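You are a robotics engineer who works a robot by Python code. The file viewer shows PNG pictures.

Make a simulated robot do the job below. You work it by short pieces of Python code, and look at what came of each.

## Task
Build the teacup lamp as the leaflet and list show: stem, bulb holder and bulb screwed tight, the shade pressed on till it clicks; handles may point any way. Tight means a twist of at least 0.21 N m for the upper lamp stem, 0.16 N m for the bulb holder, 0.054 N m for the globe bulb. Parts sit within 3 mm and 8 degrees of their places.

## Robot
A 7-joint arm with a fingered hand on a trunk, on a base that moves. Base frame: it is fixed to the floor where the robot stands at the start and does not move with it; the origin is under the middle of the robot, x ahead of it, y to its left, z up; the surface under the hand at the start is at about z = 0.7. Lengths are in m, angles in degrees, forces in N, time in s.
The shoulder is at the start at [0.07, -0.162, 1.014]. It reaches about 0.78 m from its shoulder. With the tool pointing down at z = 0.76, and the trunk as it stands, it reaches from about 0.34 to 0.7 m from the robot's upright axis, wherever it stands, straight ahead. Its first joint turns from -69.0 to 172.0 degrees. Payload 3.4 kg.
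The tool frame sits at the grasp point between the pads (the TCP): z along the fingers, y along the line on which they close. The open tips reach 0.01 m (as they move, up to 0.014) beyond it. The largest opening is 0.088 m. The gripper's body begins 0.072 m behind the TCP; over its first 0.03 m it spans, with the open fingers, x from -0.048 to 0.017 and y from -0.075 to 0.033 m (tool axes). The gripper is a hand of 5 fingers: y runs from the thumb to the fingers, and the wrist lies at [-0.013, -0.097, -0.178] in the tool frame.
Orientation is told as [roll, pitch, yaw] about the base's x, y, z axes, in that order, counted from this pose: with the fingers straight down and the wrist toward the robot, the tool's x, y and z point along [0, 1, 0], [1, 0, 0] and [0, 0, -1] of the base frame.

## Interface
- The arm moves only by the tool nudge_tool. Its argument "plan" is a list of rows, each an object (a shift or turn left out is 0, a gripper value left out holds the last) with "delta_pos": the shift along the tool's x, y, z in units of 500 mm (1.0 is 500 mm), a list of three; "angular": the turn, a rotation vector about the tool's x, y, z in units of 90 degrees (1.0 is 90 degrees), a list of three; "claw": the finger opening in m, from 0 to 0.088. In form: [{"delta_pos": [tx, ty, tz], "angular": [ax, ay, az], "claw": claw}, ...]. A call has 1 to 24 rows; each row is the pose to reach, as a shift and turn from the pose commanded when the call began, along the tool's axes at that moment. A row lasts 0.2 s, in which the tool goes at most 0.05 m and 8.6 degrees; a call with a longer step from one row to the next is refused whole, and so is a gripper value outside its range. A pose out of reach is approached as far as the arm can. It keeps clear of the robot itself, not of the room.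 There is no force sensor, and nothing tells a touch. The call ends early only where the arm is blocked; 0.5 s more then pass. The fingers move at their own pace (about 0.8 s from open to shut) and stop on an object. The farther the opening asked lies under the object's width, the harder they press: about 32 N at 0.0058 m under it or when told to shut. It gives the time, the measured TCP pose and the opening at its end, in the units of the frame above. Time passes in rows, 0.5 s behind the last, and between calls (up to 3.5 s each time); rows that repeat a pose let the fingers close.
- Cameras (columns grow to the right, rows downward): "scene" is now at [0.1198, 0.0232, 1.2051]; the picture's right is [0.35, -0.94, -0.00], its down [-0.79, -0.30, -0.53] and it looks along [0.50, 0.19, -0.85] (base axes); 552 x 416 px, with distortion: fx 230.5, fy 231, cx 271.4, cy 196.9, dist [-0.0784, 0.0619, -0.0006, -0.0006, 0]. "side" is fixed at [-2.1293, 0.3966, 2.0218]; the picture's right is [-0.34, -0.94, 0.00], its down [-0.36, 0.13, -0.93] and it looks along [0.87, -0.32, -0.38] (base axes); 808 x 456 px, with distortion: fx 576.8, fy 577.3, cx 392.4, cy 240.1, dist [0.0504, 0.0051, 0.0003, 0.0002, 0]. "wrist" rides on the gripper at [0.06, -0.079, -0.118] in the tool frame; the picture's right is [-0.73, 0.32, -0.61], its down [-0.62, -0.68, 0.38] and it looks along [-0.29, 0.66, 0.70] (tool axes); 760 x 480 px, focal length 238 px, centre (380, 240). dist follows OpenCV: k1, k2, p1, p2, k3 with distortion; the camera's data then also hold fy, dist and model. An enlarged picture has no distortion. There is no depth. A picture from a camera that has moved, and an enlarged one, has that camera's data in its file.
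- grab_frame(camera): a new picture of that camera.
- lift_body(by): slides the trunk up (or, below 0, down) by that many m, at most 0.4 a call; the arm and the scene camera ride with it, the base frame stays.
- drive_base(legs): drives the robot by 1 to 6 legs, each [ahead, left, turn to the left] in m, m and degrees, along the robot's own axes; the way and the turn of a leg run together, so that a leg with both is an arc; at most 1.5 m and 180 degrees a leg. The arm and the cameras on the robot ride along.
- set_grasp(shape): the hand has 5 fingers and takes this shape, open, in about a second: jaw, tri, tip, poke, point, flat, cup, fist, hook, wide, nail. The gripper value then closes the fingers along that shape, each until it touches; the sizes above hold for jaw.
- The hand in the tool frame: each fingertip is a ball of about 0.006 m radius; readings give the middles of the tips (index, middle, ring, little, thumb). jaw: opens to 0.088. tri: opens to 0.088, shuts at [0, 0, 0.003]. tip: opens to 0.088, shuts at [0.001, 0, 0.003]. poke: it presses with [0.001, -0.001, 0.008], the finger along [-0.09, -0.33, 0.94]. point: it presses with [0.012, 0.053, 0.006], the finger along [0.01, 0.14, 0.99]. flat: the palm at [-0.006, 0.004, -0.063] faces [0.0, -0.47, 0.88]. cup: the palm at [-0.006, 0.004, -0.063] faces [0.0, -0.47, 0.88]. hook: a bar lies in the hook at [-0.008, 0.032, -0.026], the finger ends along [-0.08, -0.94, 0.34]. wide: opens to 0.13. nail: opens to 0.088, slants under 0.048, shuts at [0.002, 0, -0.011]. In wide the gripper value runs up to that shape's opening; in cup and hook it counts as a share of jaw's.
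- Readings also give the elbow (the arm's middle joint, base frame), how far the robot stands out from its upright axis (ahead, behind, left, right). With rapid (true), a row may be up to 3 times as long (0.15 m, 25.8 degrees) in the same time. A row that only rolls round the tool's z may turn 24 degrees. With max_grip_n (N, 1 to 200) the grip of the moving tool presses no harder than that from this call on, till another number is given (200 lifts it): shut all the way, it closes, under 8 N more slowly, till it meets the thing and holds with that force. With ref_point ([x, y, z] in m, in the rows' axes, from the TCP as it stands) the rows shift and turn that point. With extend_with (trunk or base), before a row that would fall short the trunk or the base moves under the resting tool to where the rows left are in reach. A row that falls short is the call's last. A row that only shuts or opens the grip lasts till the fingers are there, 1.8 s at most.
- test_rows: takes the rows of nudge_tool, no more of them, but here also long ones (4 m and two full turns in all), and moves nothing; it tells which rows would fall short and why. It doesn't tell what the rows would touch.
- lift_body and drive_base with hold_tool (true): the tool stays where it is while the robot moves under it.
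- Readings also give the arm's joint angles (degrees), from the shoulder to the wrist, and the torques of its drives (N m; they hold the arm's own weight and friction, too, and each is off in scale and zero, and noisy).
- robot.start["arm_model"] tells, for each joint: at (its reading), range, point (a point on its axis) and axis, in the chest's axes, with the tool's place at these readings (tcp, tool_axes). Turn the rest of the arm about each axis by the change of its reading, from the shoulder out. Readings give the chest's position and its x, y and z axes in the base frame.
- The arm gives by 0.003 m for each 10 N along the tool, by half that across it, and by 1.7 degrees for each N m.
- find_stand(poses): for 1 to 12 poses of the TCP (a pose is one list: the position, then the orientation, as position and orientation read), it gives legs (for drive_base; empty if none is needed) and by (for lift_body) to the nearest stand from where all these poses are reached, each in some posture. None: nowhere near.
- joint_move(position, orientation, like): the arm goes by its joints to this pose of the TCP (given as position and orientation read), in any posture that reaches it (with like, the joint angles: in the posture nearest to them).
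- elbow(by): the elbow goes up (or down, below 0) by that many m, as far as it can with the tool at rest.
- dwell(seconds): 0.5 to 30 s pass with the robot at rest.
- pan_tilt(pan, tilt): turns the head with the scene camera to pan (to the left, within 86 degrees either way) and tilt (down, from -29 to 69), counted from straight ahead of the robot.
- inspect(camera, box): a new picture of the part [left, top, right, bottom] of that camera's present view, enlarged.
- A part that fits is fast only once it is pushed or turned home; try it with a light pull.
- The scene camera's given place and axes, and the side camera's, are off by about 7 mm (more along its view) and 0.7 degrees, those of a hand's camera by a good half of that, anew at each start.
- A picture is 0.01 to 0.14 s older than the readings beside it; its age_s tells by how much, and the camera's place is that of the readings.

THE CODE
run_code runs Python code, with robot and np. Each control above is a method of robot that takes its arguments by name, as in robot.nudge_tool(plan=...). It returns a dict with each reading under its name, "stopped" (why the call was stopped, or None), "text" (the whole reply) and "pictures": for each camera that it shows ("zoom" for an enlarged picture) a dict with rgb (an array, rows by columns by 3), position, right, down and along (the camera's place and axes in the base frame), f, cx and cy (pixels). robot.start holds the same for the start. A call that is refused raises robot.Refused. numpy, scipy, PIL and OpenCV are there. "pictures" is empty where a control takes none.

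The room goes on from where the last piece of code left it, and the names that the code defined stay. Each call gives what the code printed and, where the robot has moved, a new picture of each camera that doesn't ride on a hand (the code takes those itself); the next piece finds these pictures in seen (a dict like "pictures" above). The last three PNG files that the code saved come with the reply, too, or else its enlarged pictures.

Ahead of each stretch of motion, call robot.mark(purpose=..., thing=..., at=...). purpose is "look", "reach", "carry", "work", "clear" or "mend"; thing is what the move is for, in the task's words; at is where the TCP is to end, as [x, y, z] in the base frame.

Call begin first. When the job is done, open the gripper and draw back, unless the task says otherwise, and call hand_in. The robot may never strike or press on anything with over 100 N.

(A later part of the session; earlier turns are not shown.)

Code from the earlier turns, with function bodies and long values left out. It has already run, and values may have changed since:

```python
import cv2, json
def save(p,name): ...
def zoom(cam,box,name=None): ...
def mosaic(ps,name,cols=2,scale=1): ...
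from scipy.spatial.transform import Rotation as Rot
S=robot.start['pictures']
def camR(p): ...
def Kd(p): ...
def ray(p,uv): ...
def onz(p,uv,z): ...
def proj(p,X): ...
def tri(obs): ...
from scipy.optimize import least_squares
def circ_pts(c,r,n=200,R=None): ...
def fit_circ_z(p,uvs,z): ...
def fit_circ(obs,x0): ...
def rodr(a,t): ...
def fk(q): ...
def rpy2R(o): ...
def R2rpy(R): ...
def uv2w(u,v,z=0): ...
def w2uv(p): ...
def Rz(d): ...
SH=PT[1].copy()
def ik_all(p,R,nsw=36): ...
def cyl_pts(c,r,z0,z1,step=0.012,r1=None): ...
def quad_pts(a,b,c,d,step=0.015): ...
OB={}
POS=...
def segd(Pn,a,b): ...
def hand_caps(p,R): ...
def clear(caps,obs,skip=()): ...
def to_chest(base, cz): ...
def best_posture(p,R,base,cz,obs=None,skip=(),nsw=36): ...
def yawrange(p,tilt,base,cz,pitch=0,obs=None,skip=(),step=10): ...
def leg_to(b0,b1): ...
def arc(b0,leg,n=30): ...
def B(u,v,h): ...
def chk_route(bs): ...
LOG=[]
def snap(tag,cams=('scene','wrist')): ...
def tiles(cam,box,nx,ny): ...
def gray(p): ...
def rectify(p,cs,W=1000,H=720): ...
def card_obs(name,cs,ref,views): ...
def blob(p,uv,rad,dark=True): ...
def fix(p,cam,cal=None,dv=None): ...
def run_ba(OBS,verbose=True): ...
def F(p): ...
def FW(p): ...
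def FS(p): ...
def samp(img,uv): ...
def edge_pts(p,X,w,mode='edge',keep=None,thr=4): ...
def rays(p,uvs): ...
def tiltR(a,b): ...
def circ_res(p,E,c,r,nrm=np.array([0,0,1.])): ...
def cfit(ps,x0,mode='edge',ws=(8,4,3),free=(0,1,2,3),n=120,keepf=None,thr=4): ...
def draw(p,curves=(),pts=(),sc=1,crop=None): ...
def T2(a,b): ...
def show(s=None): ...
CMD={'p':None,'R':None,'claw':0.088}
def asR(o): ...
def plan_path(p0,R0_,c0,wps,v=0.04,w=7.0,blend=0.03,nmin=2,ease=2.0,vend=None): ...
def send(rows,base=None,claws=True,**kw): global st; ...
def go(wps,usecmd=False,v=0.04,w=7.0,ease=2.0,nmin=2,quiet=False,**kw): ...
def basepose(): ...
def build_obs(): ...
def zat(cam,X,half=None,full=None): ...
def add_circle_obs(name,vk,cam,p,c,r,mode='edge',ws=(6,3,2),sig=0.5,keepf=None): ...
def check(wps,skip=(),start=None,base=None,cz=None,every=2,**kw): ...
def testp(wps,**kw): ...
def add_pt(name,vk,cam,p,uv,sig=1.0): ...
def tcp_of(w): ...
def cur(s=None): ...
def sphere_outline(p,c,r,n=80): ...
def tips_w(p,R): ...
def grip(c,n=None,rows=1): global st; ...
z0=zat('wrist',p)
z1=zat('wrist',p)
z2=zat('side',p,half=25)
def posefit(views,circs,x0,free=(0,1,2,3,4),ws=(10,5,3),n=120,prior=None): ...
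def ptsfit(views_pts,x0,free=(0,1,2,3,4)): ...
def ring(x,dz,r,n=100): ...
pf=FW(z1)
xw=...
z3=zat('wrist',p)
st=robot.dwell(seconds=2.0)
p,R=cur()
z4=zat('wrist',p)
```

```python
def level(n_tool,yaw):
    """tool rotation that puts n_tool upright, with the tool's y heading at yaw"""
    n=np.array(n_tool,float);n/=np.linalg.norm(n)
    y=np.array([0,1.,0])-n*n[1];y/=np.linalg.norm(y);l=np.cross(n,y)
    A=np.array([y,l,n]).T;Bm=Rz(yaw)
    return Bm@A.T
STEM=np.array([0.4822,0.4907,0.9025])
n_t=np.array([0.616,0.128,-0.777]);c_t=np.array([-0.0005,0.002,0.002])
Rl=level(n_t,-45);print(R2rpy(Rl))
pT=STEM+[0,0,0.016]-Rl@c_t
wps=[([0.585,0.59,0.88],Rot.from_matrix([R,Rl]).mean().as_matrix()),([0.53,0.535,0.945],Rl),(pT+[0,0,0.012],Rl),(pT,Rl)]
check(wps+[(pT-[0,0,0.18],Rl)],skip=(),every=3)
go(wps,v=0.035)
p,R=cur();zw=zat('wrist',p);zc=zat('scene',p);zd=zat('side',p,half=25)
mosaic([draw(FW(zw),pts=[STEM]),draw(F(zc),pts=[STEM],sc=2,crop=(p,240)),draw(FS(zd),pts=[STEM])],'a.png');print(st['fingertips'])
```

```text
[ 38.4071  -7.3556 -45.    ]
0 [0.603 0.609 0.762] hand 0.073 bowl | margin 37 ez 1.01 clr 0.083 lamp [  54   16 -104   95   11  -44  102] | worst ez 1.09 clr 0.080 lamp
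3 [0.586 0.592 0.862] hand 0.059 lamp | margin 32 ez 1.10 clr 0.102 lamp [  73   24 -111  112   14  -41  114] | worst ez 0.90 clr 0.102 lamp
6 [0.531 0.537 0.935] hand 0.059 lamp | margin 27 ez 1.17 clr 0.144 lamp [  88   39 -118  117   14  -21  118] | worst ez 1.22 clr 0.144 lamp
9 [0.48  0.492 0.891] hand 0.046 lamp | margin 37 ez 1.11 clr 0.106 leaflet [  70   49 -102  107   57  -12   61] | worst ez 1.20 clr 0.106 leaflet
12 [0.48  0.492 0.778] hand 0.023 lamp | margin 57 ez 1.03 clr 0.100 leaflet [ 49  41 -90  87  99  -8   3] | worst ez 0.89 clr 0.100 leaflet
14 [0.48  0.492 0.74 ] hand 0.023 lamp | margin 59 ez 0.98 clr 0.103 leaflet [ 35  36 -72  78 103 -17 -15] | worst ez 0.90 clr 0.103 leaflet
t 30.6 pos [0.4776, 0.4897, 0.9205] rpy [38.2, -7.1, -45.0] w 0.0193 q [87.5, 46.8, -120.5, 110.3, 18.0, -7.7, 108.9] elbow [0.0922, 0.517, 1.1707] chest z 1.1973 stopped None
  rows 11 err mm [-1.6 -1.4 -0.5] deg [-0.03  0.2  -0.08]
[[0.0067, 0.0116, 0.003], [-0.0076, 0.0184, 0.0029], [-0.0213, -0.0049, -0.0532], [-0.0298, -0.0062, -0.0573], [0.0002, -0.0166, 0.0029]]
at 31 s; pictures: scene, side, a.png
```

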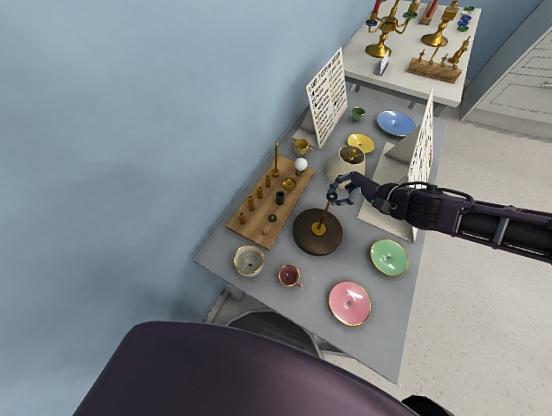

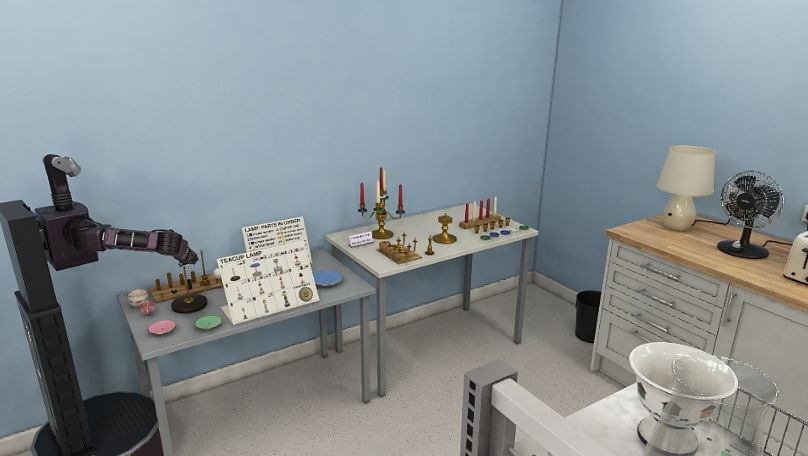

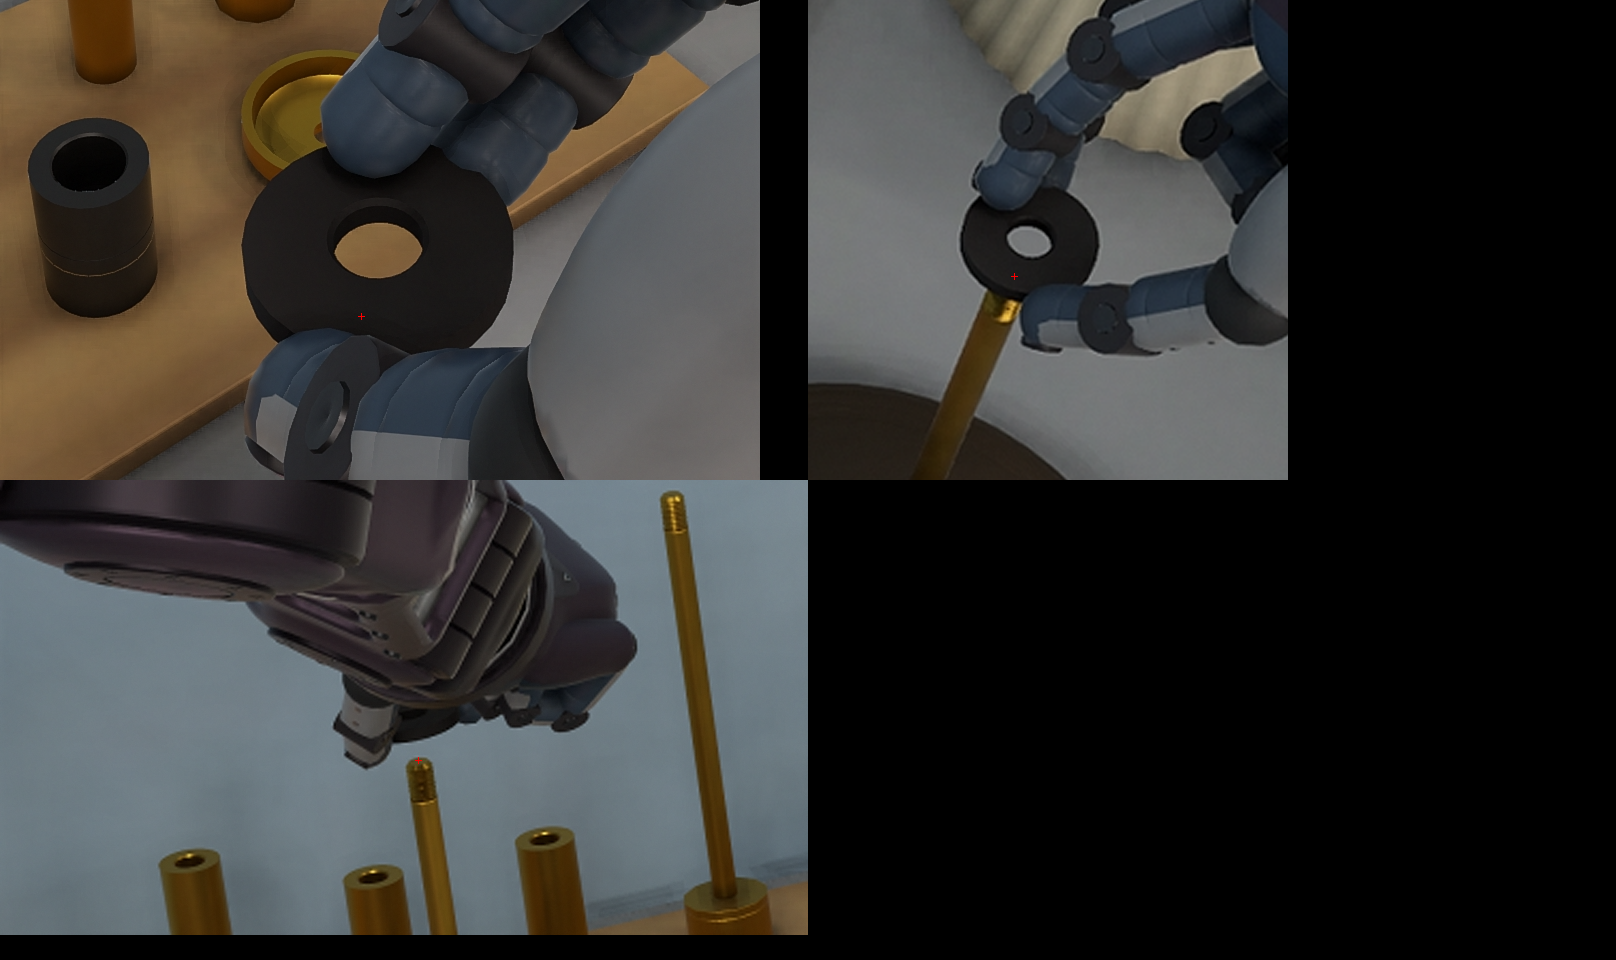

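```python
pw,pc,pd=FW(zw),F(zc),FS(zd)
uw=blob(zw,(378,250),36,dark=False);uc=blob(zc,proj(pc,p)[0]+np.array([1029-808-240,241-240])/2,10,dark=False);print(uw,uc)
print(tri([(pw,uw),(pc,uc)]))
X,_=tri([(pw,uw),(pc,uc)])
cc=proj(pc,p)[0]*2
def uncrop(pt,c=cc,h=240,sc=2): return (np.array(pt)-h+c.astype(int)+.5)/sc-.5
xw=ptsfit([(pw,[(242,250),(265,185),(310,152),(455,157),(495,192),(513,250),(500,308)],0,0.0140),(pw,[(378,278),(345,268),(412,268)],0,0.0048),(pw,[(378,222),(350,230),(408,230)],-0.004,0.0048),
 (pc,[uncrop(q) for q in [(1098-808,240),(1082-808,204),(1050-808,187),(962-808,230)]],0,0.0140),(pc,[uncrop(q) for q in [(1030-808,296),(985-808,284),(1075-808,283)]],-0.004,0.0140),(pc,[uncrop((1030-808,258))],0,0.0048),(pc,[uncrop((1030-808,225))],-0.004,0.0048),(pd,[(425,741-480)],-0.004,0.014)],[*X,0,0])
print(xw,np.degrees(xw[3:]),'tool',R.T@(xw[:3]-p),R.T@tiltR(*xw[3:])[:,2])
cv=[ring(xw,0,.014),ring(xw,0,.0048),ring(xw,-.004,.0048),ring(xw,-.004,.014)]
mosaic([draw(pw,cv),draw(pc,cv,sc=2,crop=(p,240)),draw(pd,cv)],'a.png')
# stem width
for z in(0.88,0.86,0.80):
    u0=proj(pd,[*STEM[:2],z])[0];row=zd['rgb'][int(u0[1])%455].astype(float);g=row[:,0]-row[:,2];xs=np.where(g[int(u0[0])-30:int(u0[0])+30]>10)[0]
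    if len(xs): print(z,(xs.max()-xs.min()+1)/pd['f']*np.linalg.norm(STEM-pd['position']),(xs.max()+xs.min())/2+int(u0[0])-30-u0[0])
for yw in(-70,-20):
    Rl=level(n_t,yw);print(yw);check([(p-[0,0,0.18],Rl)],start=(p,Rl),every=2)
```

```text
(np.float64(377.93515452538634), np.float64(250.10899558498897)) (np.float64(265.5444015444015), np.float64(212.33590733590734))
(array([0.4827, 0.4888, 0.9131]), [0.00028497328361569944, 0.00028497328361567066])
res [ 1.6 -0.4 -2.7 -1.8 -0.7 -1.   5.2  0.2  2.4  0.6  2.   1.6  3.1 -2.6 -0.3 -0.6  3.4 -5.  -0.3 -6.1  0.2  2.2 -5.5]
[ 0.4811  0.4898  0.917  -0.029  -0.0245] [-1.6604 -1.4056] tool [-0.0006  0.0019  0.0032] [ 0.619   0.0883 -0.7804]
0.88 0.009075213716813161 -0.5884967184874768
0.86 0.009075213716813161 -0.4127678523623217
-70
0 [0.478 0.49  0.91 ] hand 0.061 lamp | margin 22 ez 1.16 clr 0.158 lamp [  84   45 -122  122   -5  -43  144] | worst ez 0.89 clr 0.158 lamp
2 [0.478 0.49  0.848] hand 0.026 lamp | margin 31 ez 1.09 clr 0.127 lamp [  67   45 -111  113  -12  -39  139] | worst ez 1.13 clr 0.127 lamp
4 [0.478 0.49  0.776] hand 0.026 lamp | margin 45 ez 1.01 clr 0.116 lamp [ 43  41 -90  99 -16 -30 126] | worst ez 1.07 clr 0.116 lamp
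6 [0.478 0.49  0.74 ] hand 0.026 lamp | margin 53 ez 0.97 clr 0.108 lamp [ 27  37 -71  91 -10 -22 106] | worst ez 1.01 clr 0.108 lamp
-20
0 [0.478 0.49  0.91 ] hand 0.043 leaflet | margin 39 ez 1.09 clr 0.050 leaflet [ 62  43 -81  89 121 -42 -19] | worst ez 1.13 clr 0.050 leaflet
2 [0.478 0.49  0.848] hand 0.023 lamp | margin 39 ez 1.05 clr 0.028 leaflet [ 55  39 -81  80 125 -41 -31] | worst ez 1.11 clr 0.028 leaflet
4 [0.478 0.49  0.776] hand 0.023 lamp | margin 35 ez 1.01 clr 0.029 leaflet [ 45  31 -73  65 124 -46 -43] | worst ez 1.05 clr 0.029 leaflet
6 [0.478 0.49  0.74 ] hand 0.023 lamp | margin 33 ez 0.99 clr 0.035 leaflet [ 44  26 -74  54 129 -48 -53] | worst ez 1.03 clr 0.035 leaflet
at 31 s; pictures: a.png
```

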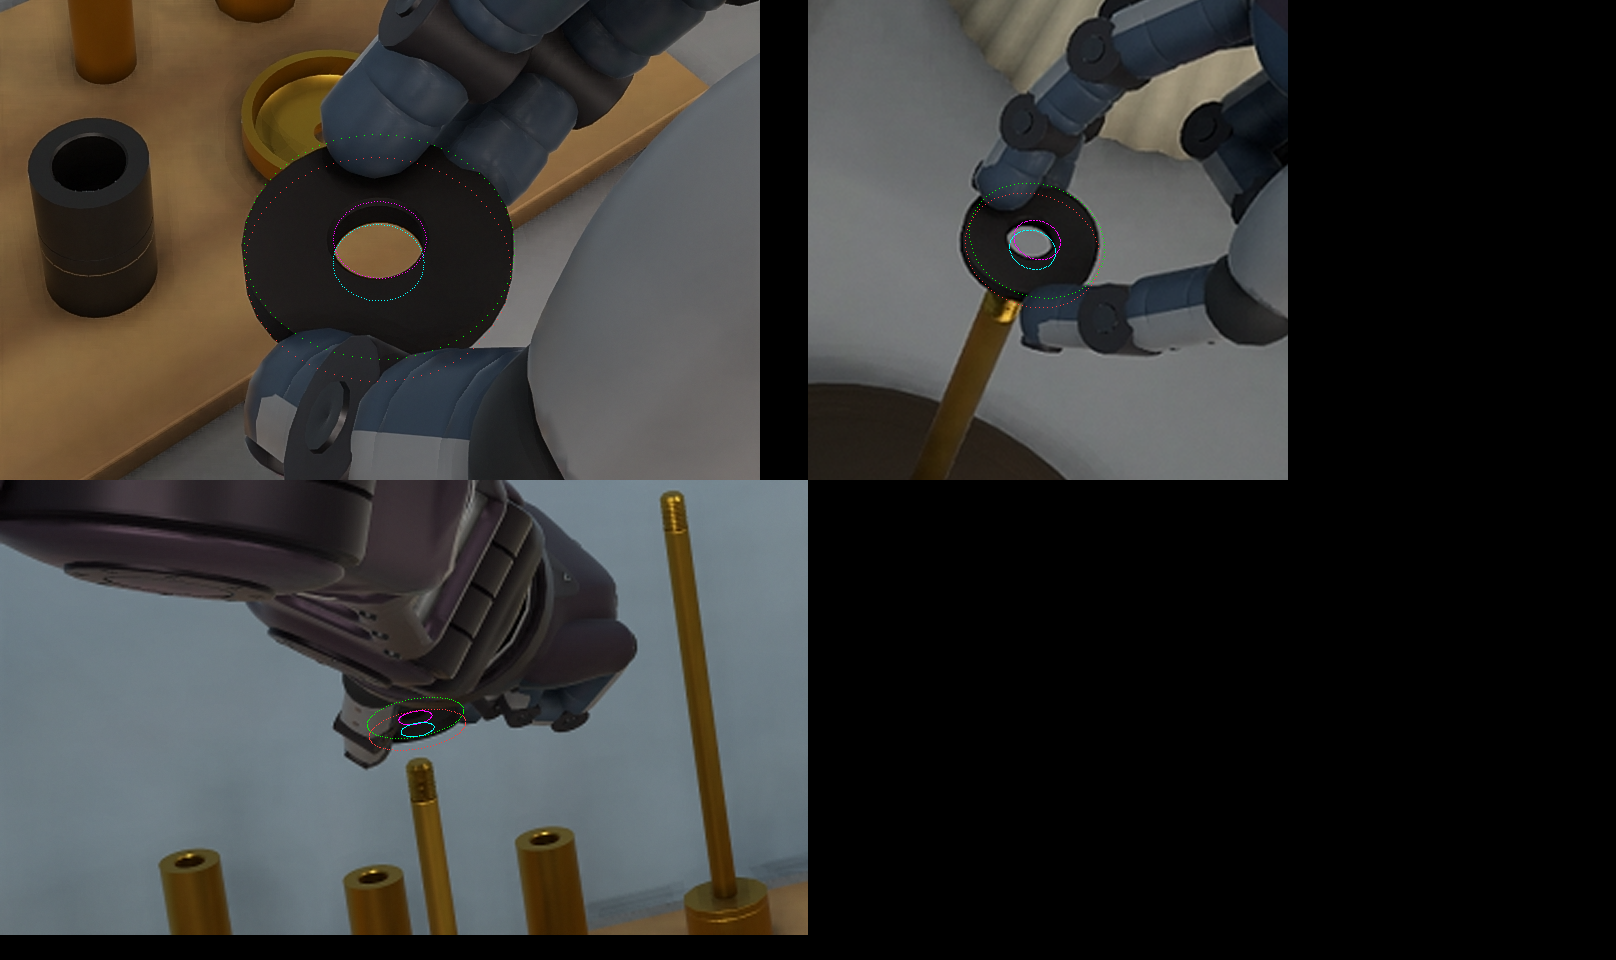

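```python
n_t=np.array([0.619,0.095,-0.78]);c_t=np.array([-0.0002,0.0014,0.0024])
Rl=level(n_t,-68);pT=STEM+[0,0,0.0075]-Rl@c_t
go([(pT,Rl)],v=0.02,w=6)
def views3(X,half=25):
    zw=zat('wrist',X);zc=zat('scene',X);zd=zat('side',X,half=half);return FW(zw),F(zc),FS(zd)
p,R=cur();pw,pc,pd=views3(p);c=p+R@c_t;xx=np.r_[c,0,0];print(c-STEM,st['fingertips'])
cv=[ring(xx,0,.0048,50),ring(xx,-.004,.0048,50),ring(xx,-.004,.014,50)]
mosaic([draw(pw,cv,pts=[STEM]),draw(pc,cv,pts=[STEM],sc=3,crop=(p,240)),draw(pd,cv,pts=[STEM])],'a.png')
```

```text
t 32.3 pos [0.4813, 0.4922, 0.9135] rpy [38.6, -5.7, -67.8] w 0.0189 q [71.8, 48.5, -104.3, 121.8, 7.8, -40.5, 123.1] elbow [0.0808, 0.5328, 1.12] chest z 1.1977 stopped None
  rows 6 err mm [1.2 1.3 1.4] deg [-0.14 -0.41  0.05]
[0.0012 0.0013 0.0089] [[0.0068, 0.0106, 0.003], [-0.0074, 0.0175, 0.0037], [-0.0213, -0.0048, -0.0549], [-0.0311, -0.0049, -0.0581], [0.0002, -0.0166, 0.0029]]
at 32 s; pictures: scene, side, a.png
```

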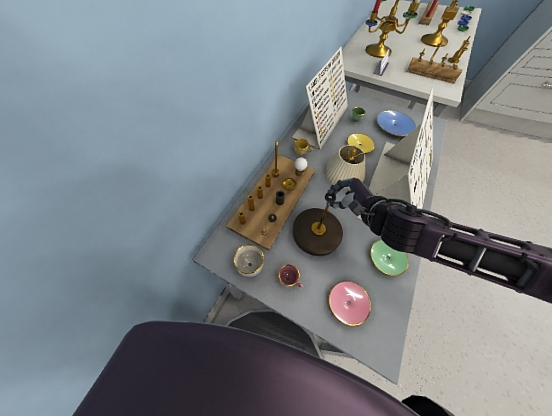

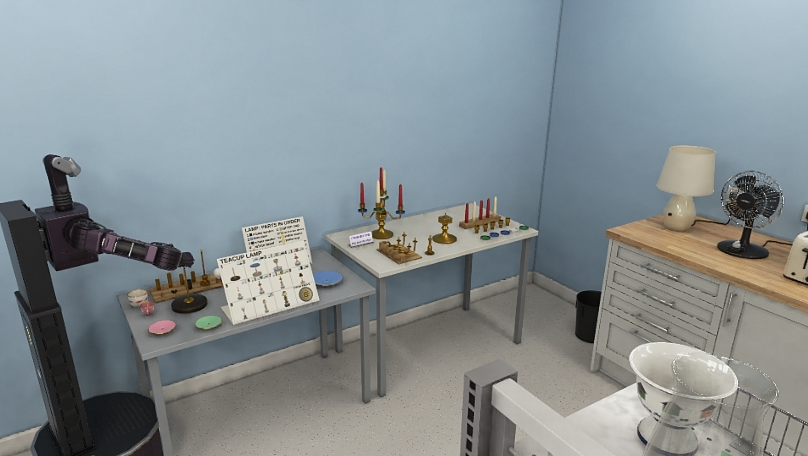

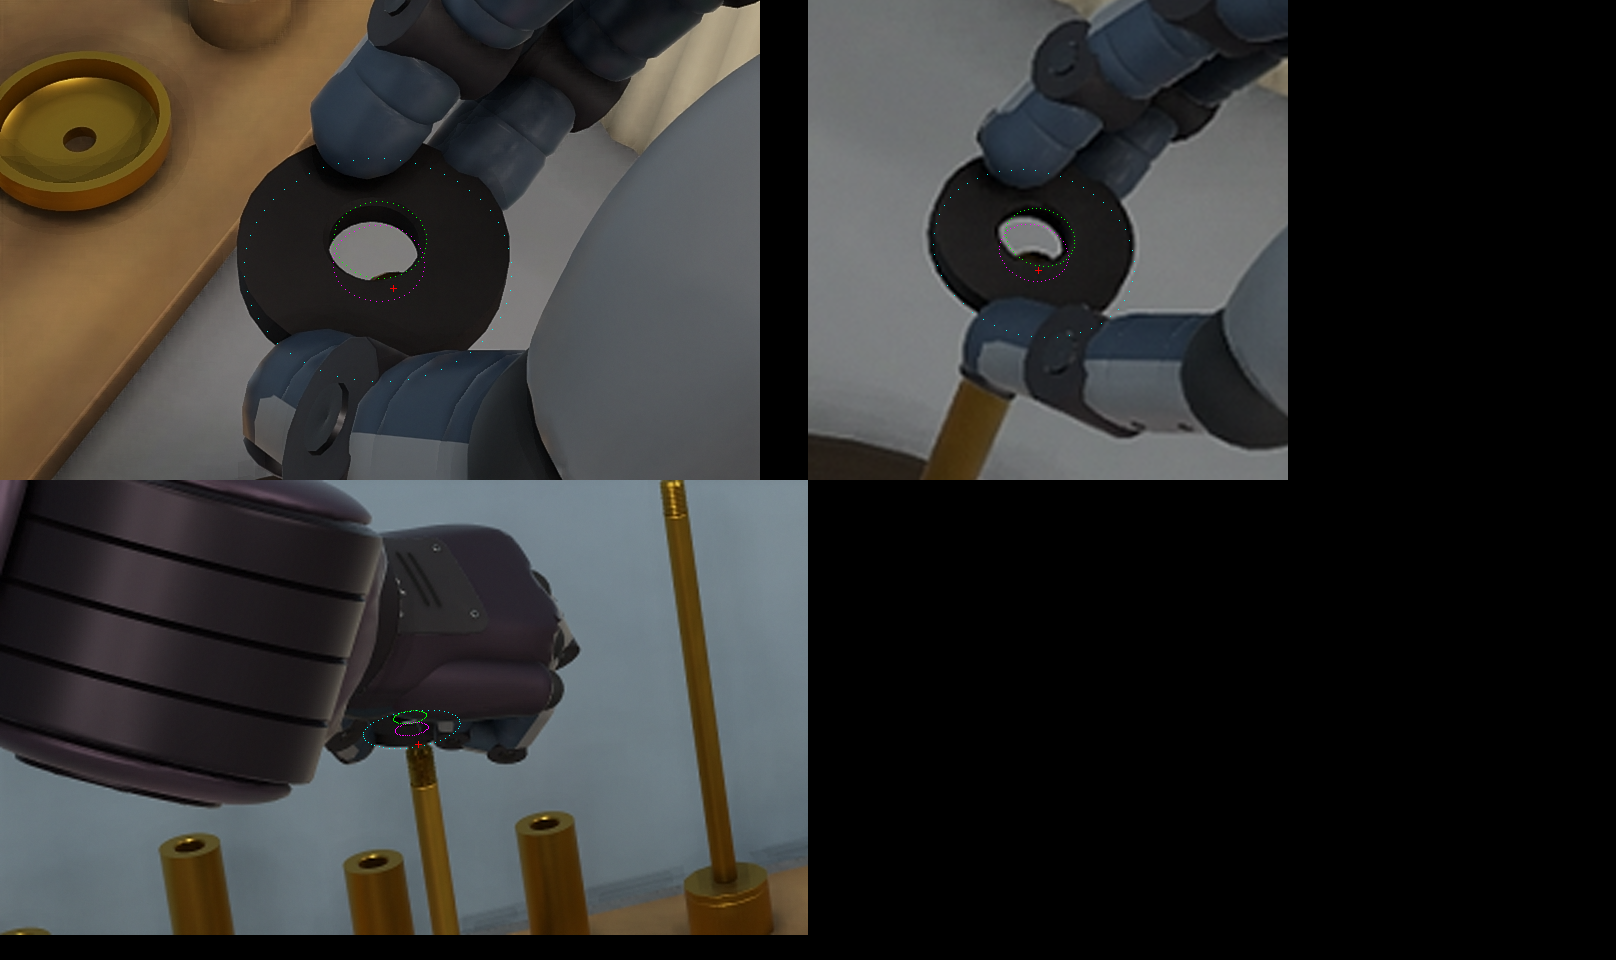

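```python
c_t=c_t+R.T@(-pw['right']*0.0005)
c=p+R@c_t;dxy=np.r_[STEM[:2]-c[:2],0]
go([(p+dxy+[0,0,-0.002],R),(p+dxy+[0,0,-0.007],R)],v=0.003,ease=1)
def look3(ct,curves_fn=None,name='a.png',X=None):
    p,R=cur();c=p+R@ct;pw,pc,pd=views3(c if X is None else X)
    cv=curves_fn(np.r_[c,0,0]) if curves_fn else []
    mosaic([draw(pw,cv,pts=[STEM]),draw(pc,cv,pts=[STEM],sc=2,crop=(c,240)),draw(pd,cv,pts=[STEM],crop=(c,225))],name,cols=3,scale=0.7)
    print('part-stem mm',((c-STEM)*1e3).round(1),st['fingertips']);return p,R,c,pw,pc,pd
wcv=lambda x:[ring(x,0,.0048,50),ring(x,-.004,.0048,50)]
p,R,c,pw,pc,pd=look3(c_t,wcv)
```

```text
t 33.2 pos [0.4813, 0.4902, 0.9074] rpy [38.7, -5.7, -67.8] w 0.0189 q [70.6, 48.4, -104.0, 120.7, 6.8, -39.7, 123.2] elbow [0.0807, 0.5338, 1.1159] chest z 1.1977 stopped None
  rows 4 err mm [-0.6 -1.   0.8] deg [-0.01  0.03 -0.02]
part-stem mm [-0.6 -1.   2.7] [[0.0068, 0.0106, 0.003], [-0.0074, 0.0175, 0.0037], [-0.0213, -0.0048, -0.0549], [-0.0311, -0.0049, -0.0581], [0.0002, -0.0166, 0.0029]]
at 33 s; pictures: scene, side, a.png
```

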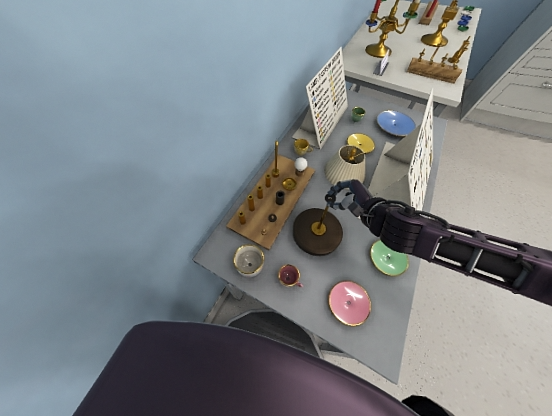

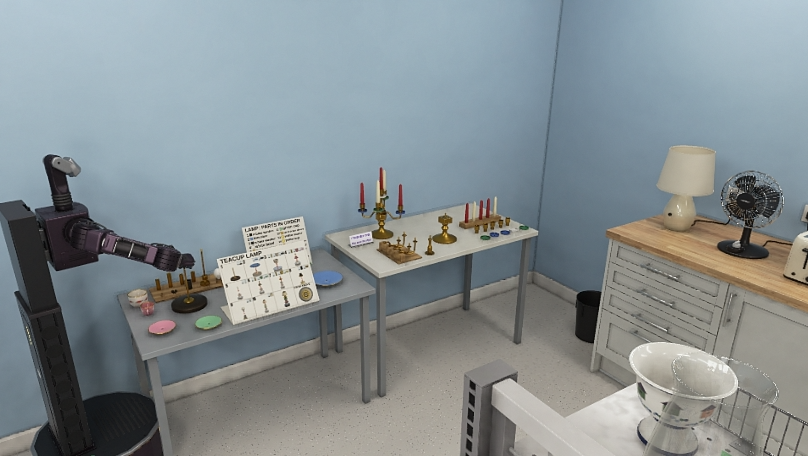

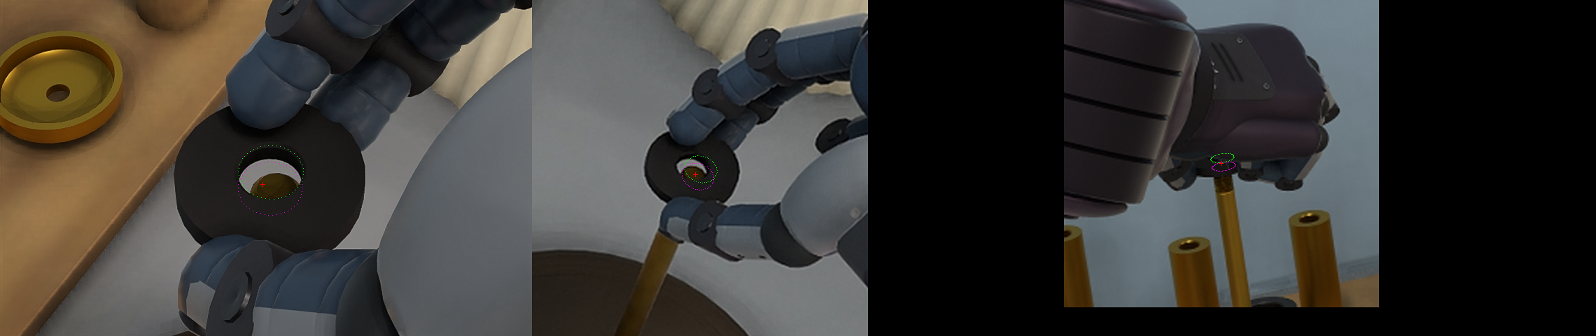

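```python
mosaic([draw(pw,sc=2,crop=(c,200)),draw(pc,sc=5,crop=(c,200)),draw(pd,sc=3,crop=(c,200))],'a.png',cols=3)
print(st['position'],p,CMD['p'])
for i in range(2):
    print(robot.grab_frame(camera='wrist')['pictures']['wrist']['position'])
```

```text
[0.4813, 0.4902, 0.9074] [0.4794 0.4904 0.907 ] [0.48   0.4913 0.9063]
[0.4204 0.5656 1.028 ]
[0.4204 0.5656 1.028 ]
at 33 s; pictures: a.png
```

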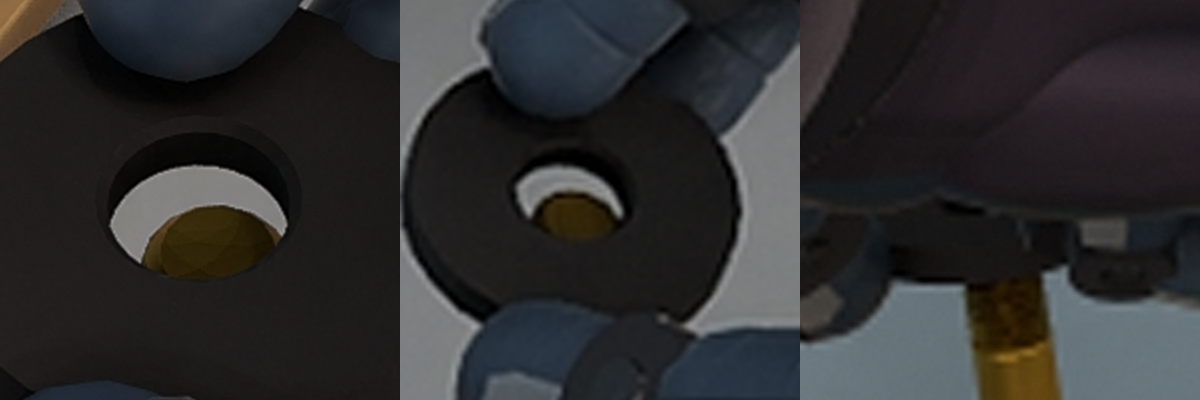

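```python
def cur(s=None):
    p1,R1=tcp_of(robot.grab_frame(camera='wrist')['pictures']['wrist'])
    p2,R2=np.array(st['position'],float),rpy2R(st['orientation'])
    if np.linalg.norm(p1-p2)>0.004: return p1,R1
    return (p1+p2)/2,Rot.from_matrix([R1,R2]).mean().as_matrix()
def rel(moves,**kw):
    """shift from the commanded pose, base axes"""
    return go([(CMD['p']+np.array(m[0] if isinstance(m,tuple) else m),None)+((m[1],) if isinstance(m,tuple) else ()) for m in moves],usecmd=True,**kw)
side=pw['right']*[1,1,0]*0.0007
rel([side+[0,0,-0.002],side+[0,0,-0.025]],v=0.006,ease=1)
p,R,c,pw,pc,pd=look3(c_t,wcv)
```

```text
t 34.7 pos [0.4798, 0.4909, 0.88] rpy [38.8, -5.6, -67.9] w 0.0189 q [65.7, 47.6, -102.8, 117.5, 2.4, -38.0, 124.0] elbow [0.0823, 0.5392, 1.097] chest z 1.1977 stopped None
  rows 6 err mm [-0.4  0.5 -0.9] deg [0.1  0.05 0.06]
part-stem mm [ -1.   0. -24.] [[0.0068, 0.0106, 0.003], [-0.0074, 0.0175, 0.0037], [-0.0213, -0.0048, -0.0549], [-0.0311, -0.0049, -0.0581], [0.0002, -0.0166, 0.0029]]
at 35 s; pictures: scene, side, a.png
```

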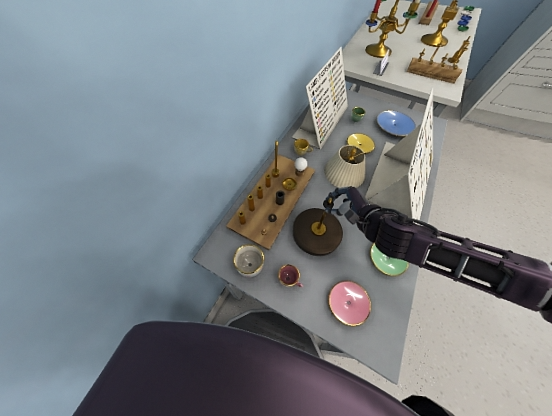

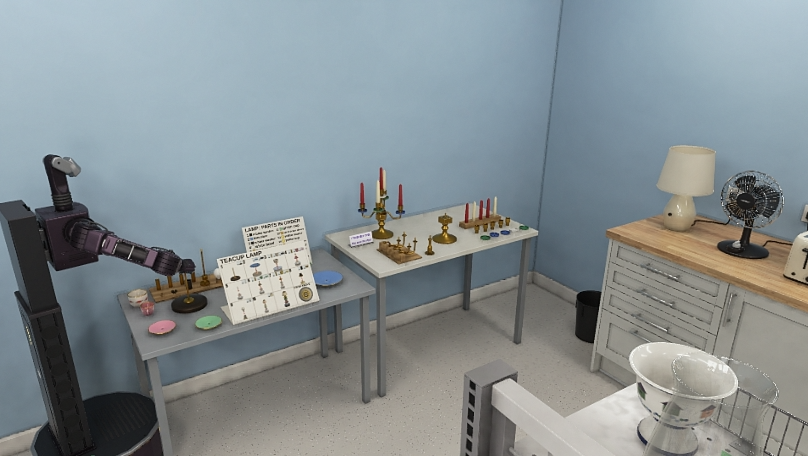

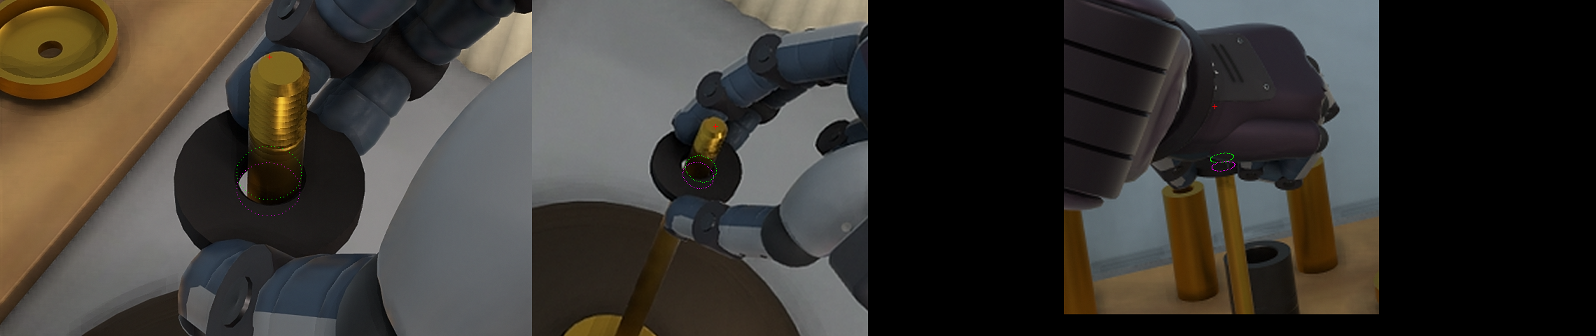

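```python
x=cfit([pw],list(STEM+[0,0,0])+[0.0028],'edge',(3,2),free=(0,1)) if False else None
W1_views=(pw,pc)
add_pt('stem','C','wrist',{**pw,**{k:robot.grab_frame(camera='wrist')['pictures']['wrist'][k] for k in('position','right','down','along')}},(279/0.7,69/0.7),2.0)
side=pw['right']*[1,1,0]*0.0005
dz=0.7455-p[2]
rel([side+[0,0,-0.003],side+[0,0,dz]],v=0.018,ease=1.5)
p,R,c,pw,pc,pd=look3(c_t,wcv)
```

```text
t 37.0 pos [0.4788, 0.4924, 0.7469] rpy [38.8, -5.8, -67.9] w 0.0188 q [44.3, 39.0, -95.1, 92.9, -22.1, -24.9, 134.5] elbow [0.1085, 0.5763, 1.0071] chest z 1.1956 stopped None
  rows 9 err mm [-0.6  0.7 -0.4] deg [-0.04 -0.05  0.  ]
part-stem mm [  -1.5   -0.1 -158.4] [[0.0068, 0.0106, 0.003], [-0.0074, 0.0175, 0.0037], [-0.0214, -0.0045, -0.0549], [-0.0309, -0.0051, -0.058], [0.0006, -0.0174, 0.0023]]
at 37 s; pictures: scene, side, a.png
```

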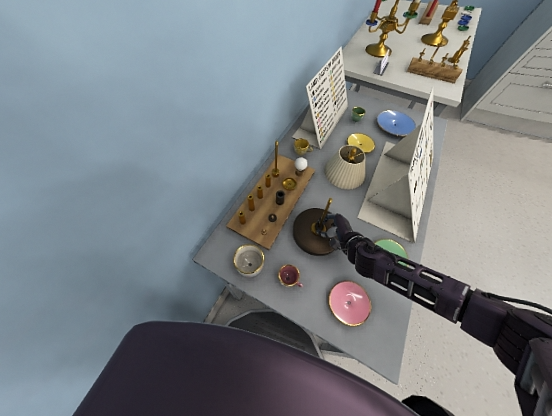

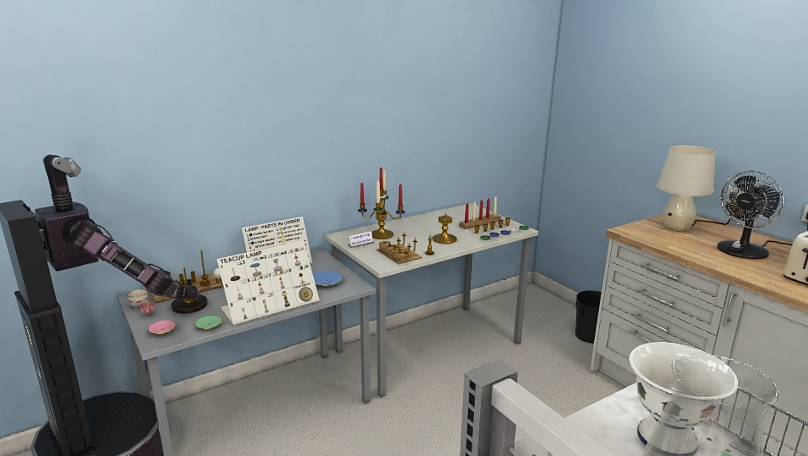

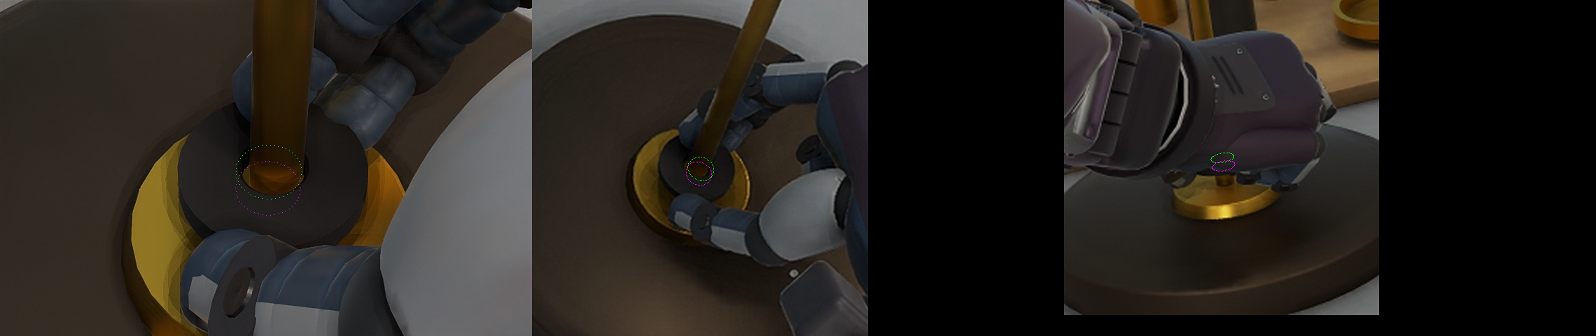

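```python
p,R=cur();zf=F(zat('scene',p+R@np.array([0,0,-0.035])))
def toolgrid(p,R,x=0.007):
    cv=[]
    for y in(-0.04,-0.02,0,0.02,0.04): cv.append(p+np.array([[x,y,z] for z in np.arange(-0.1,0.0201,0.002)])@R.T)
    for z in(0,-0.02,-0.04,-0.06,-0.08): cv.append(p+np.array([[x,y,z] for y in np.arange(-0.06,0.0601,0.002)])@R.T)
    return cv
def ortho(pic,p,R,x=0.007,res=0.0002,yr=(-0.08,0.07),zr=(-0.12,0.03)):
    """picture warped onto the tool's y-z plane: right = -z, up = +y"""
    zz,yy=np.meshgrid(np.arange(zr[1],zr[0],-res),np.arange(yr[1],yr[0],-res))
    X=p+np.c_[np.full(zz.size,x),yy.ravel(),zz.ravel()]@R.T
    Xc=(X-pic['position'])@camR(pic);uv=np.c_[pic['f']*Xc[:,0]/Xc[:,2]+pic['cx'],pic['f']*Xc[:,1]/Xc[:,2]+pic['cy']].reshape(*zz.shape,2)
    im=cv2.remap(pic['rgb'],uv[...,0].astype('f4'),uv[...,1].astype('f4'),cv2.INTER_CUBIC)
    im=np.clip(255*(im/255.)**0.6,0,255).astype('u1')
    for v in np.arange(-0.12,0.081,0.01):
        i=int(round((zr[1]-v)/res));j=int(round((yr[1]-v)/res));c_=(255,0,0) if abs(v)<1e-6 else (0,255,0)
        if 0<=i<im.shape[1]: im[::4,i]=c_
        if 0<=j<im.shape[0]: im[j,::4]=c_
    return im
p1,R1=None,None
im=ortho(zf,p,R);print('view dir in tool',R.T@(p-zf['position'])/np.linalg.norm(p-zf['position']))
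robot.mark(purpose='clear',thing='rubber washer',at=[0.40,0.50,0.90])
grip(0.046)
back=-CMD['R'][:,2]
rel([back*0.03+[0,0,0.004],back*0.09+[0,0,0.02]],v=0.03)
z1=zat('scene',[*STEM[:2],0.735]);z2=zat('side',[*STEM[:2],0.735],half=30)
p,R=cur();zf2=F(zat('scene',p+R@np.array([0,0,-0.035])))
mosaic([im,ortho(zf2,p,R)],'a.png');mosaic([z1,z2],'b.png')
```

```text
view dir in tool [-0.6272  0.3758  0.6822]
grip w 0.0456 tips [[0.0071, 0.029, 0.0024], [-0.0067, 0.0292, 0.004], [-0.021, -0.0059, -0.0469], [-0.0303, -0.0068, -0.0522], [-0.0004, -0.0302, 0.0028]] stopped None
t 40.1 pos [0.4235, 0.4752, 0.8343] rpy [38.7, -5.8, -67.9] w 0.0456 q [58.9, 54.4, -102.3, 111.4, -9.1, -26.3, 129.0] elbow [0.0473, 0.5598, 1.0888] chest z 1.1957 stopped None
  rows 6 err mm [-0.8 -0.6 -1.5] deg [-0.05  0.05  0.03]
at 40 s; pictures: scene, side, a.png, b.png
```

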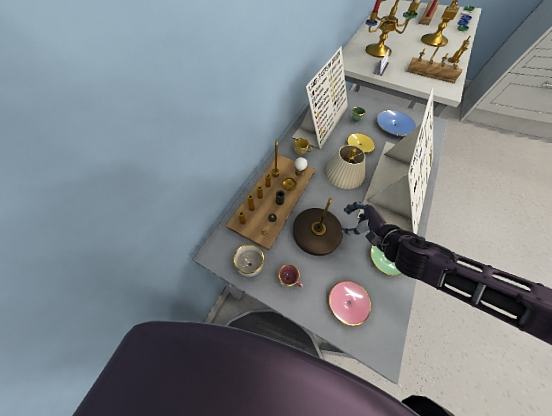

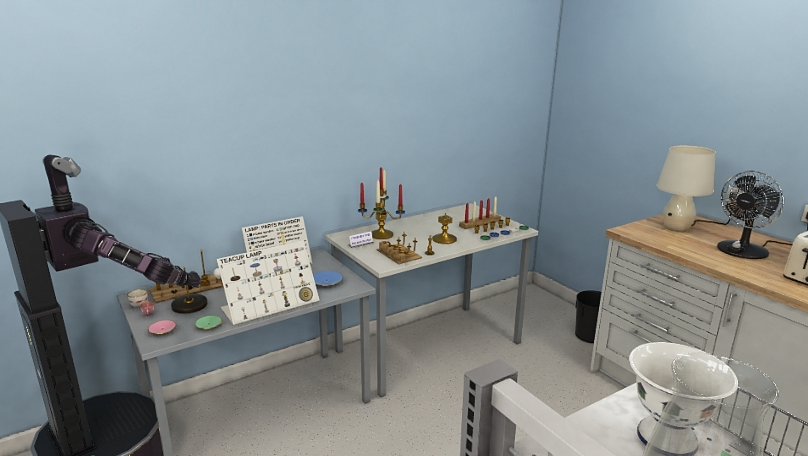

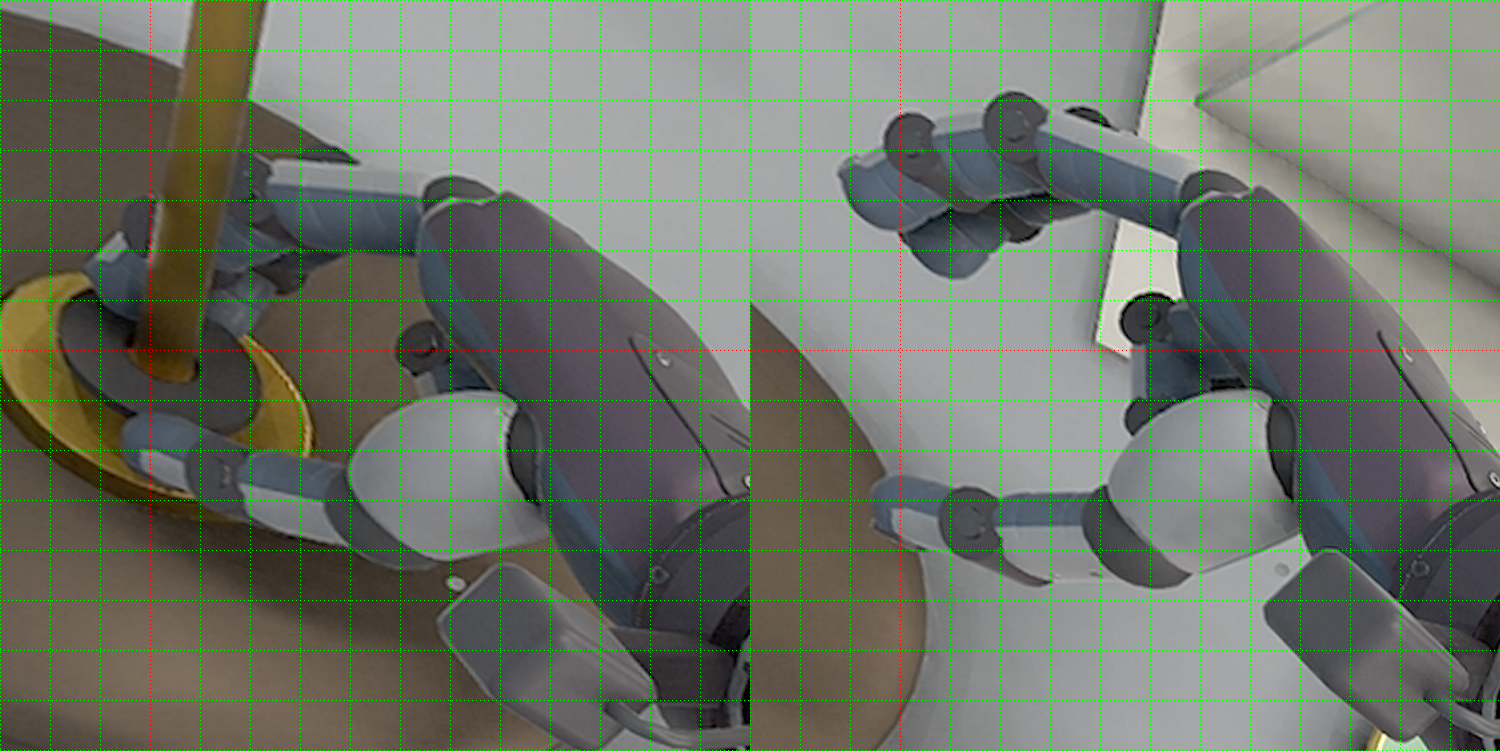

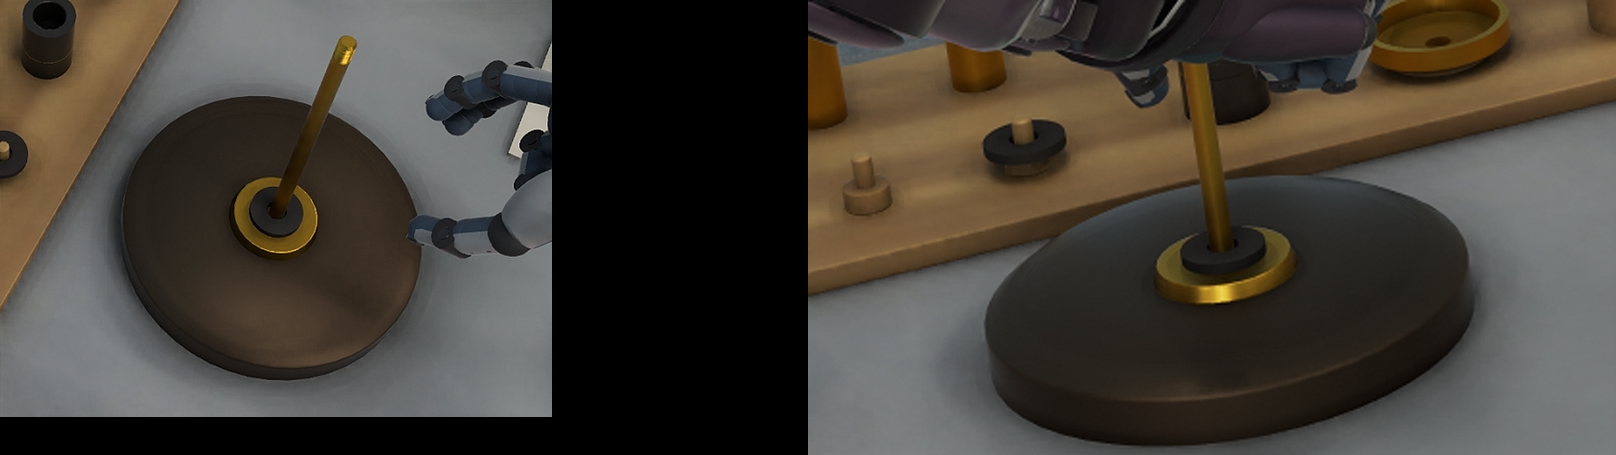

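```python
def Rpl(az,phi):
    d=np.array([np.cos(np.radians(az)),np.sin(np.radians(az)),0]);up=np.array([0,0,1.]);f=np.radians(phi)
    z=np.cos(f)*d-np.sin(f)*up;y=-(np.cos(f)*up+np.sin(f)*d);return np.array([np.cross(y,z),y,z]).T
def dvec(az): return np.array([np.cos(np.radians(az)),np.sin(np.radians(az)),0])
def sols(p,R,base,cz,nsw=36):
    c,Rc=to_chest(base,cz);out=[]
    for q,E,W,m in ik_all(Rc.T@(p-c),Rc.T@R,nsw):
        if q[1]>np.radians(88) or q[2]>0.9: continue
        out.append((np.degrees(q),c+Rc@E,c+Rc@W,m,c+Rc@SH))
    return out
def bysign(p,R,base,cz,skip=()):
    s=sols(p,R,base,cz);o=''
    for sg in(-1,1):
        t=[x for x in s if np.sign(x[0][5])==sg]
        if not t: o+=' | none';continue
        b=max(t,key=lambda x:x[3]);cl=clear([(b[4],b[1],0.055),(b[1],b[2],0.048)],OB,skip)
        o+=' | m%2.0f %s ez%.2f c%.2f'%(b[3],b[0].round().astype(int),b[1][2],cl[0])
    return o
print('other table',tri([(F(LOG[1]['scene']),(398,157)),(FS(S['side']),(325,237))]),w2uv(onz(F(LOG[1]['scene']),(432,317),0.75)))
bL,czL=basepose()
print('at the lamp')
for azr in(0,20,45,70):
    az=12.8-90+azr
    for z,phi in[(0.93,-10),(0.76,-10)]:
        print(azr,z,bysign(np.r_[STEM[:2],z]-dvec(az)*0.075,Rpl(az,phi),bL,czL))
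print('at the plate')
for (u,v,h,cz) in[(-0.1,-0.1,-10,1.2),(0.0,-0.08,-20,1.2)]:
  for azr in(0,30,60):
    az=12.8+azr
    for z,phi in[(0.72,42),(0.77,-10)]:
        print(u,v,azr,z,bysign(np.r_[POS['plate'],z]-dvec(az)*0.075,Rpl(az,phi),B(u,v,h),cz))
```

```text
other table (array([ 0.983 , -0.2792,  0.7551]), [0.0024736300054621473, 0.002473630005462362]) [-0.4843  0.2515  0.75  ]
at the lamp
0 0.93  | m14 [ -19   -9  -41  126  -58  -64 -143] ez0.90 c0.20 | m14 [-19  -9 -41 126 122  64  37] ez0.90 c0.20
0 0.76  | m23 [ -13    0  -43   91  -71  -52 -101] ez0.89 c0.04 | m23 [-13   0 -43  91 109  52  79] ez0.89 c0.04
20 0.93  | m 6 [   0   27  -54  138  -31  -73 -131] ez0.91 c0.21 | m 6 [  0  27 -54 138 149  73  49] ez0.91 c0.21
20 0.76  | m40 [ -13   17  -43  101  -54  -35 -112] ez0.90 c0.07 | m38 [ -8  22 -51 101 126  42  76] ez0.90 c0.07
45 0.93  | m 7 [-18   0   1 137  37 -66 145] ez0.89 c0.23 | m 7 [ -18    0    1  137 -143   66  -35] ez0.89 c0.23
45 0.76  | m44 [ 25  46 -90 100 -59 -32 -73] ez0.98 c0.13 | m43 [ 25  46 -90 100 121  32 107] ez0.98 c0.13
70 0.93  | m24 [  71   66 -114  120  -84   -4  -34] ez1.14 c0.19 | m24 [  71   66 -114  120   96    4  146] ez1.14 c0.19
70 0.76  | m49 [  4  38 -37  85 109 -32  91] ez0.94 c0.16 | m59 [  17   46  -61   85  -41   20 -107] ez0.98 c0.16
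at the plate
-0.1 -0.1 0 0.72  | m32 [  65   26 -111   78   59  -49 -121] ez1.07 c0.09 | m32 [  65   26 -111   78 -121   49   59] ez1.07 c0.09
-0.1 -0.1 0 0.77  | m48 [   8   25  -45   89  -35  -32 -110] ez0.92 c0.13 | m22 [ 20  33 -66  89 142  41  90] ez0.95 c0.13
-0.1 -0.1 30 0.72  | m 6 [ 28  21 -35  71  36 -75 162] ez0.95 c0.15 | m35 [  61   33 -102   71 -109   46    7] ez1.06 c0.15
-0.1 -0.1 30 0.77  | m57 [ 14  35 -40  75 107 -16 105] ez0.95 c0.22 | m62 [ 19  39 -51  75 -53  11 -88] ez0.97 c0.22
-0.1 -0.1 60 0.72  | m33 [  63   27 -103   46  100  -48  126] ez1.06 c0.20 | m33 [  63   27 -103   46  -80   48  -54] ez1.06 c0.20
-0.1 -0.1 60 0.77  | none | none
0.0 -0.08 0 0.72  | m31 [  66   26 -111   70   68  -45 -141] ez1.07 c0.09 | m36 [  66   26 -111   70 -112   45   39] ez1.07 c0.09
0.0 -0.08 0 0.77  | m57 [ 23  35 -65  83 -37 -24 -91] ez0.96 c0.13 | m27 [  46   37 -103   83  137   38  120] ez1.01 c0.13
0.0 -0.08 30 0.72  | m17 [ 43  25 -57  57  56 -64 153] ez1.00 c0.15 | m36 [  62   28 -102   57  -95   45  -19] ez1.06 c0.15
0.0 -0.08 30 0.77  | m44 [ 23  29 -34  57 114 -37  88] ez0.95 c0.22 | m54 [  35   38  -68   57  -22   27 -113] ez0.99 c0.22
0.0 -0.08 60 0.72  | none | none
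0.0 -0.08 60 0.77  | none | none
at 40 s; pictures: none, as the robot has not moved
```

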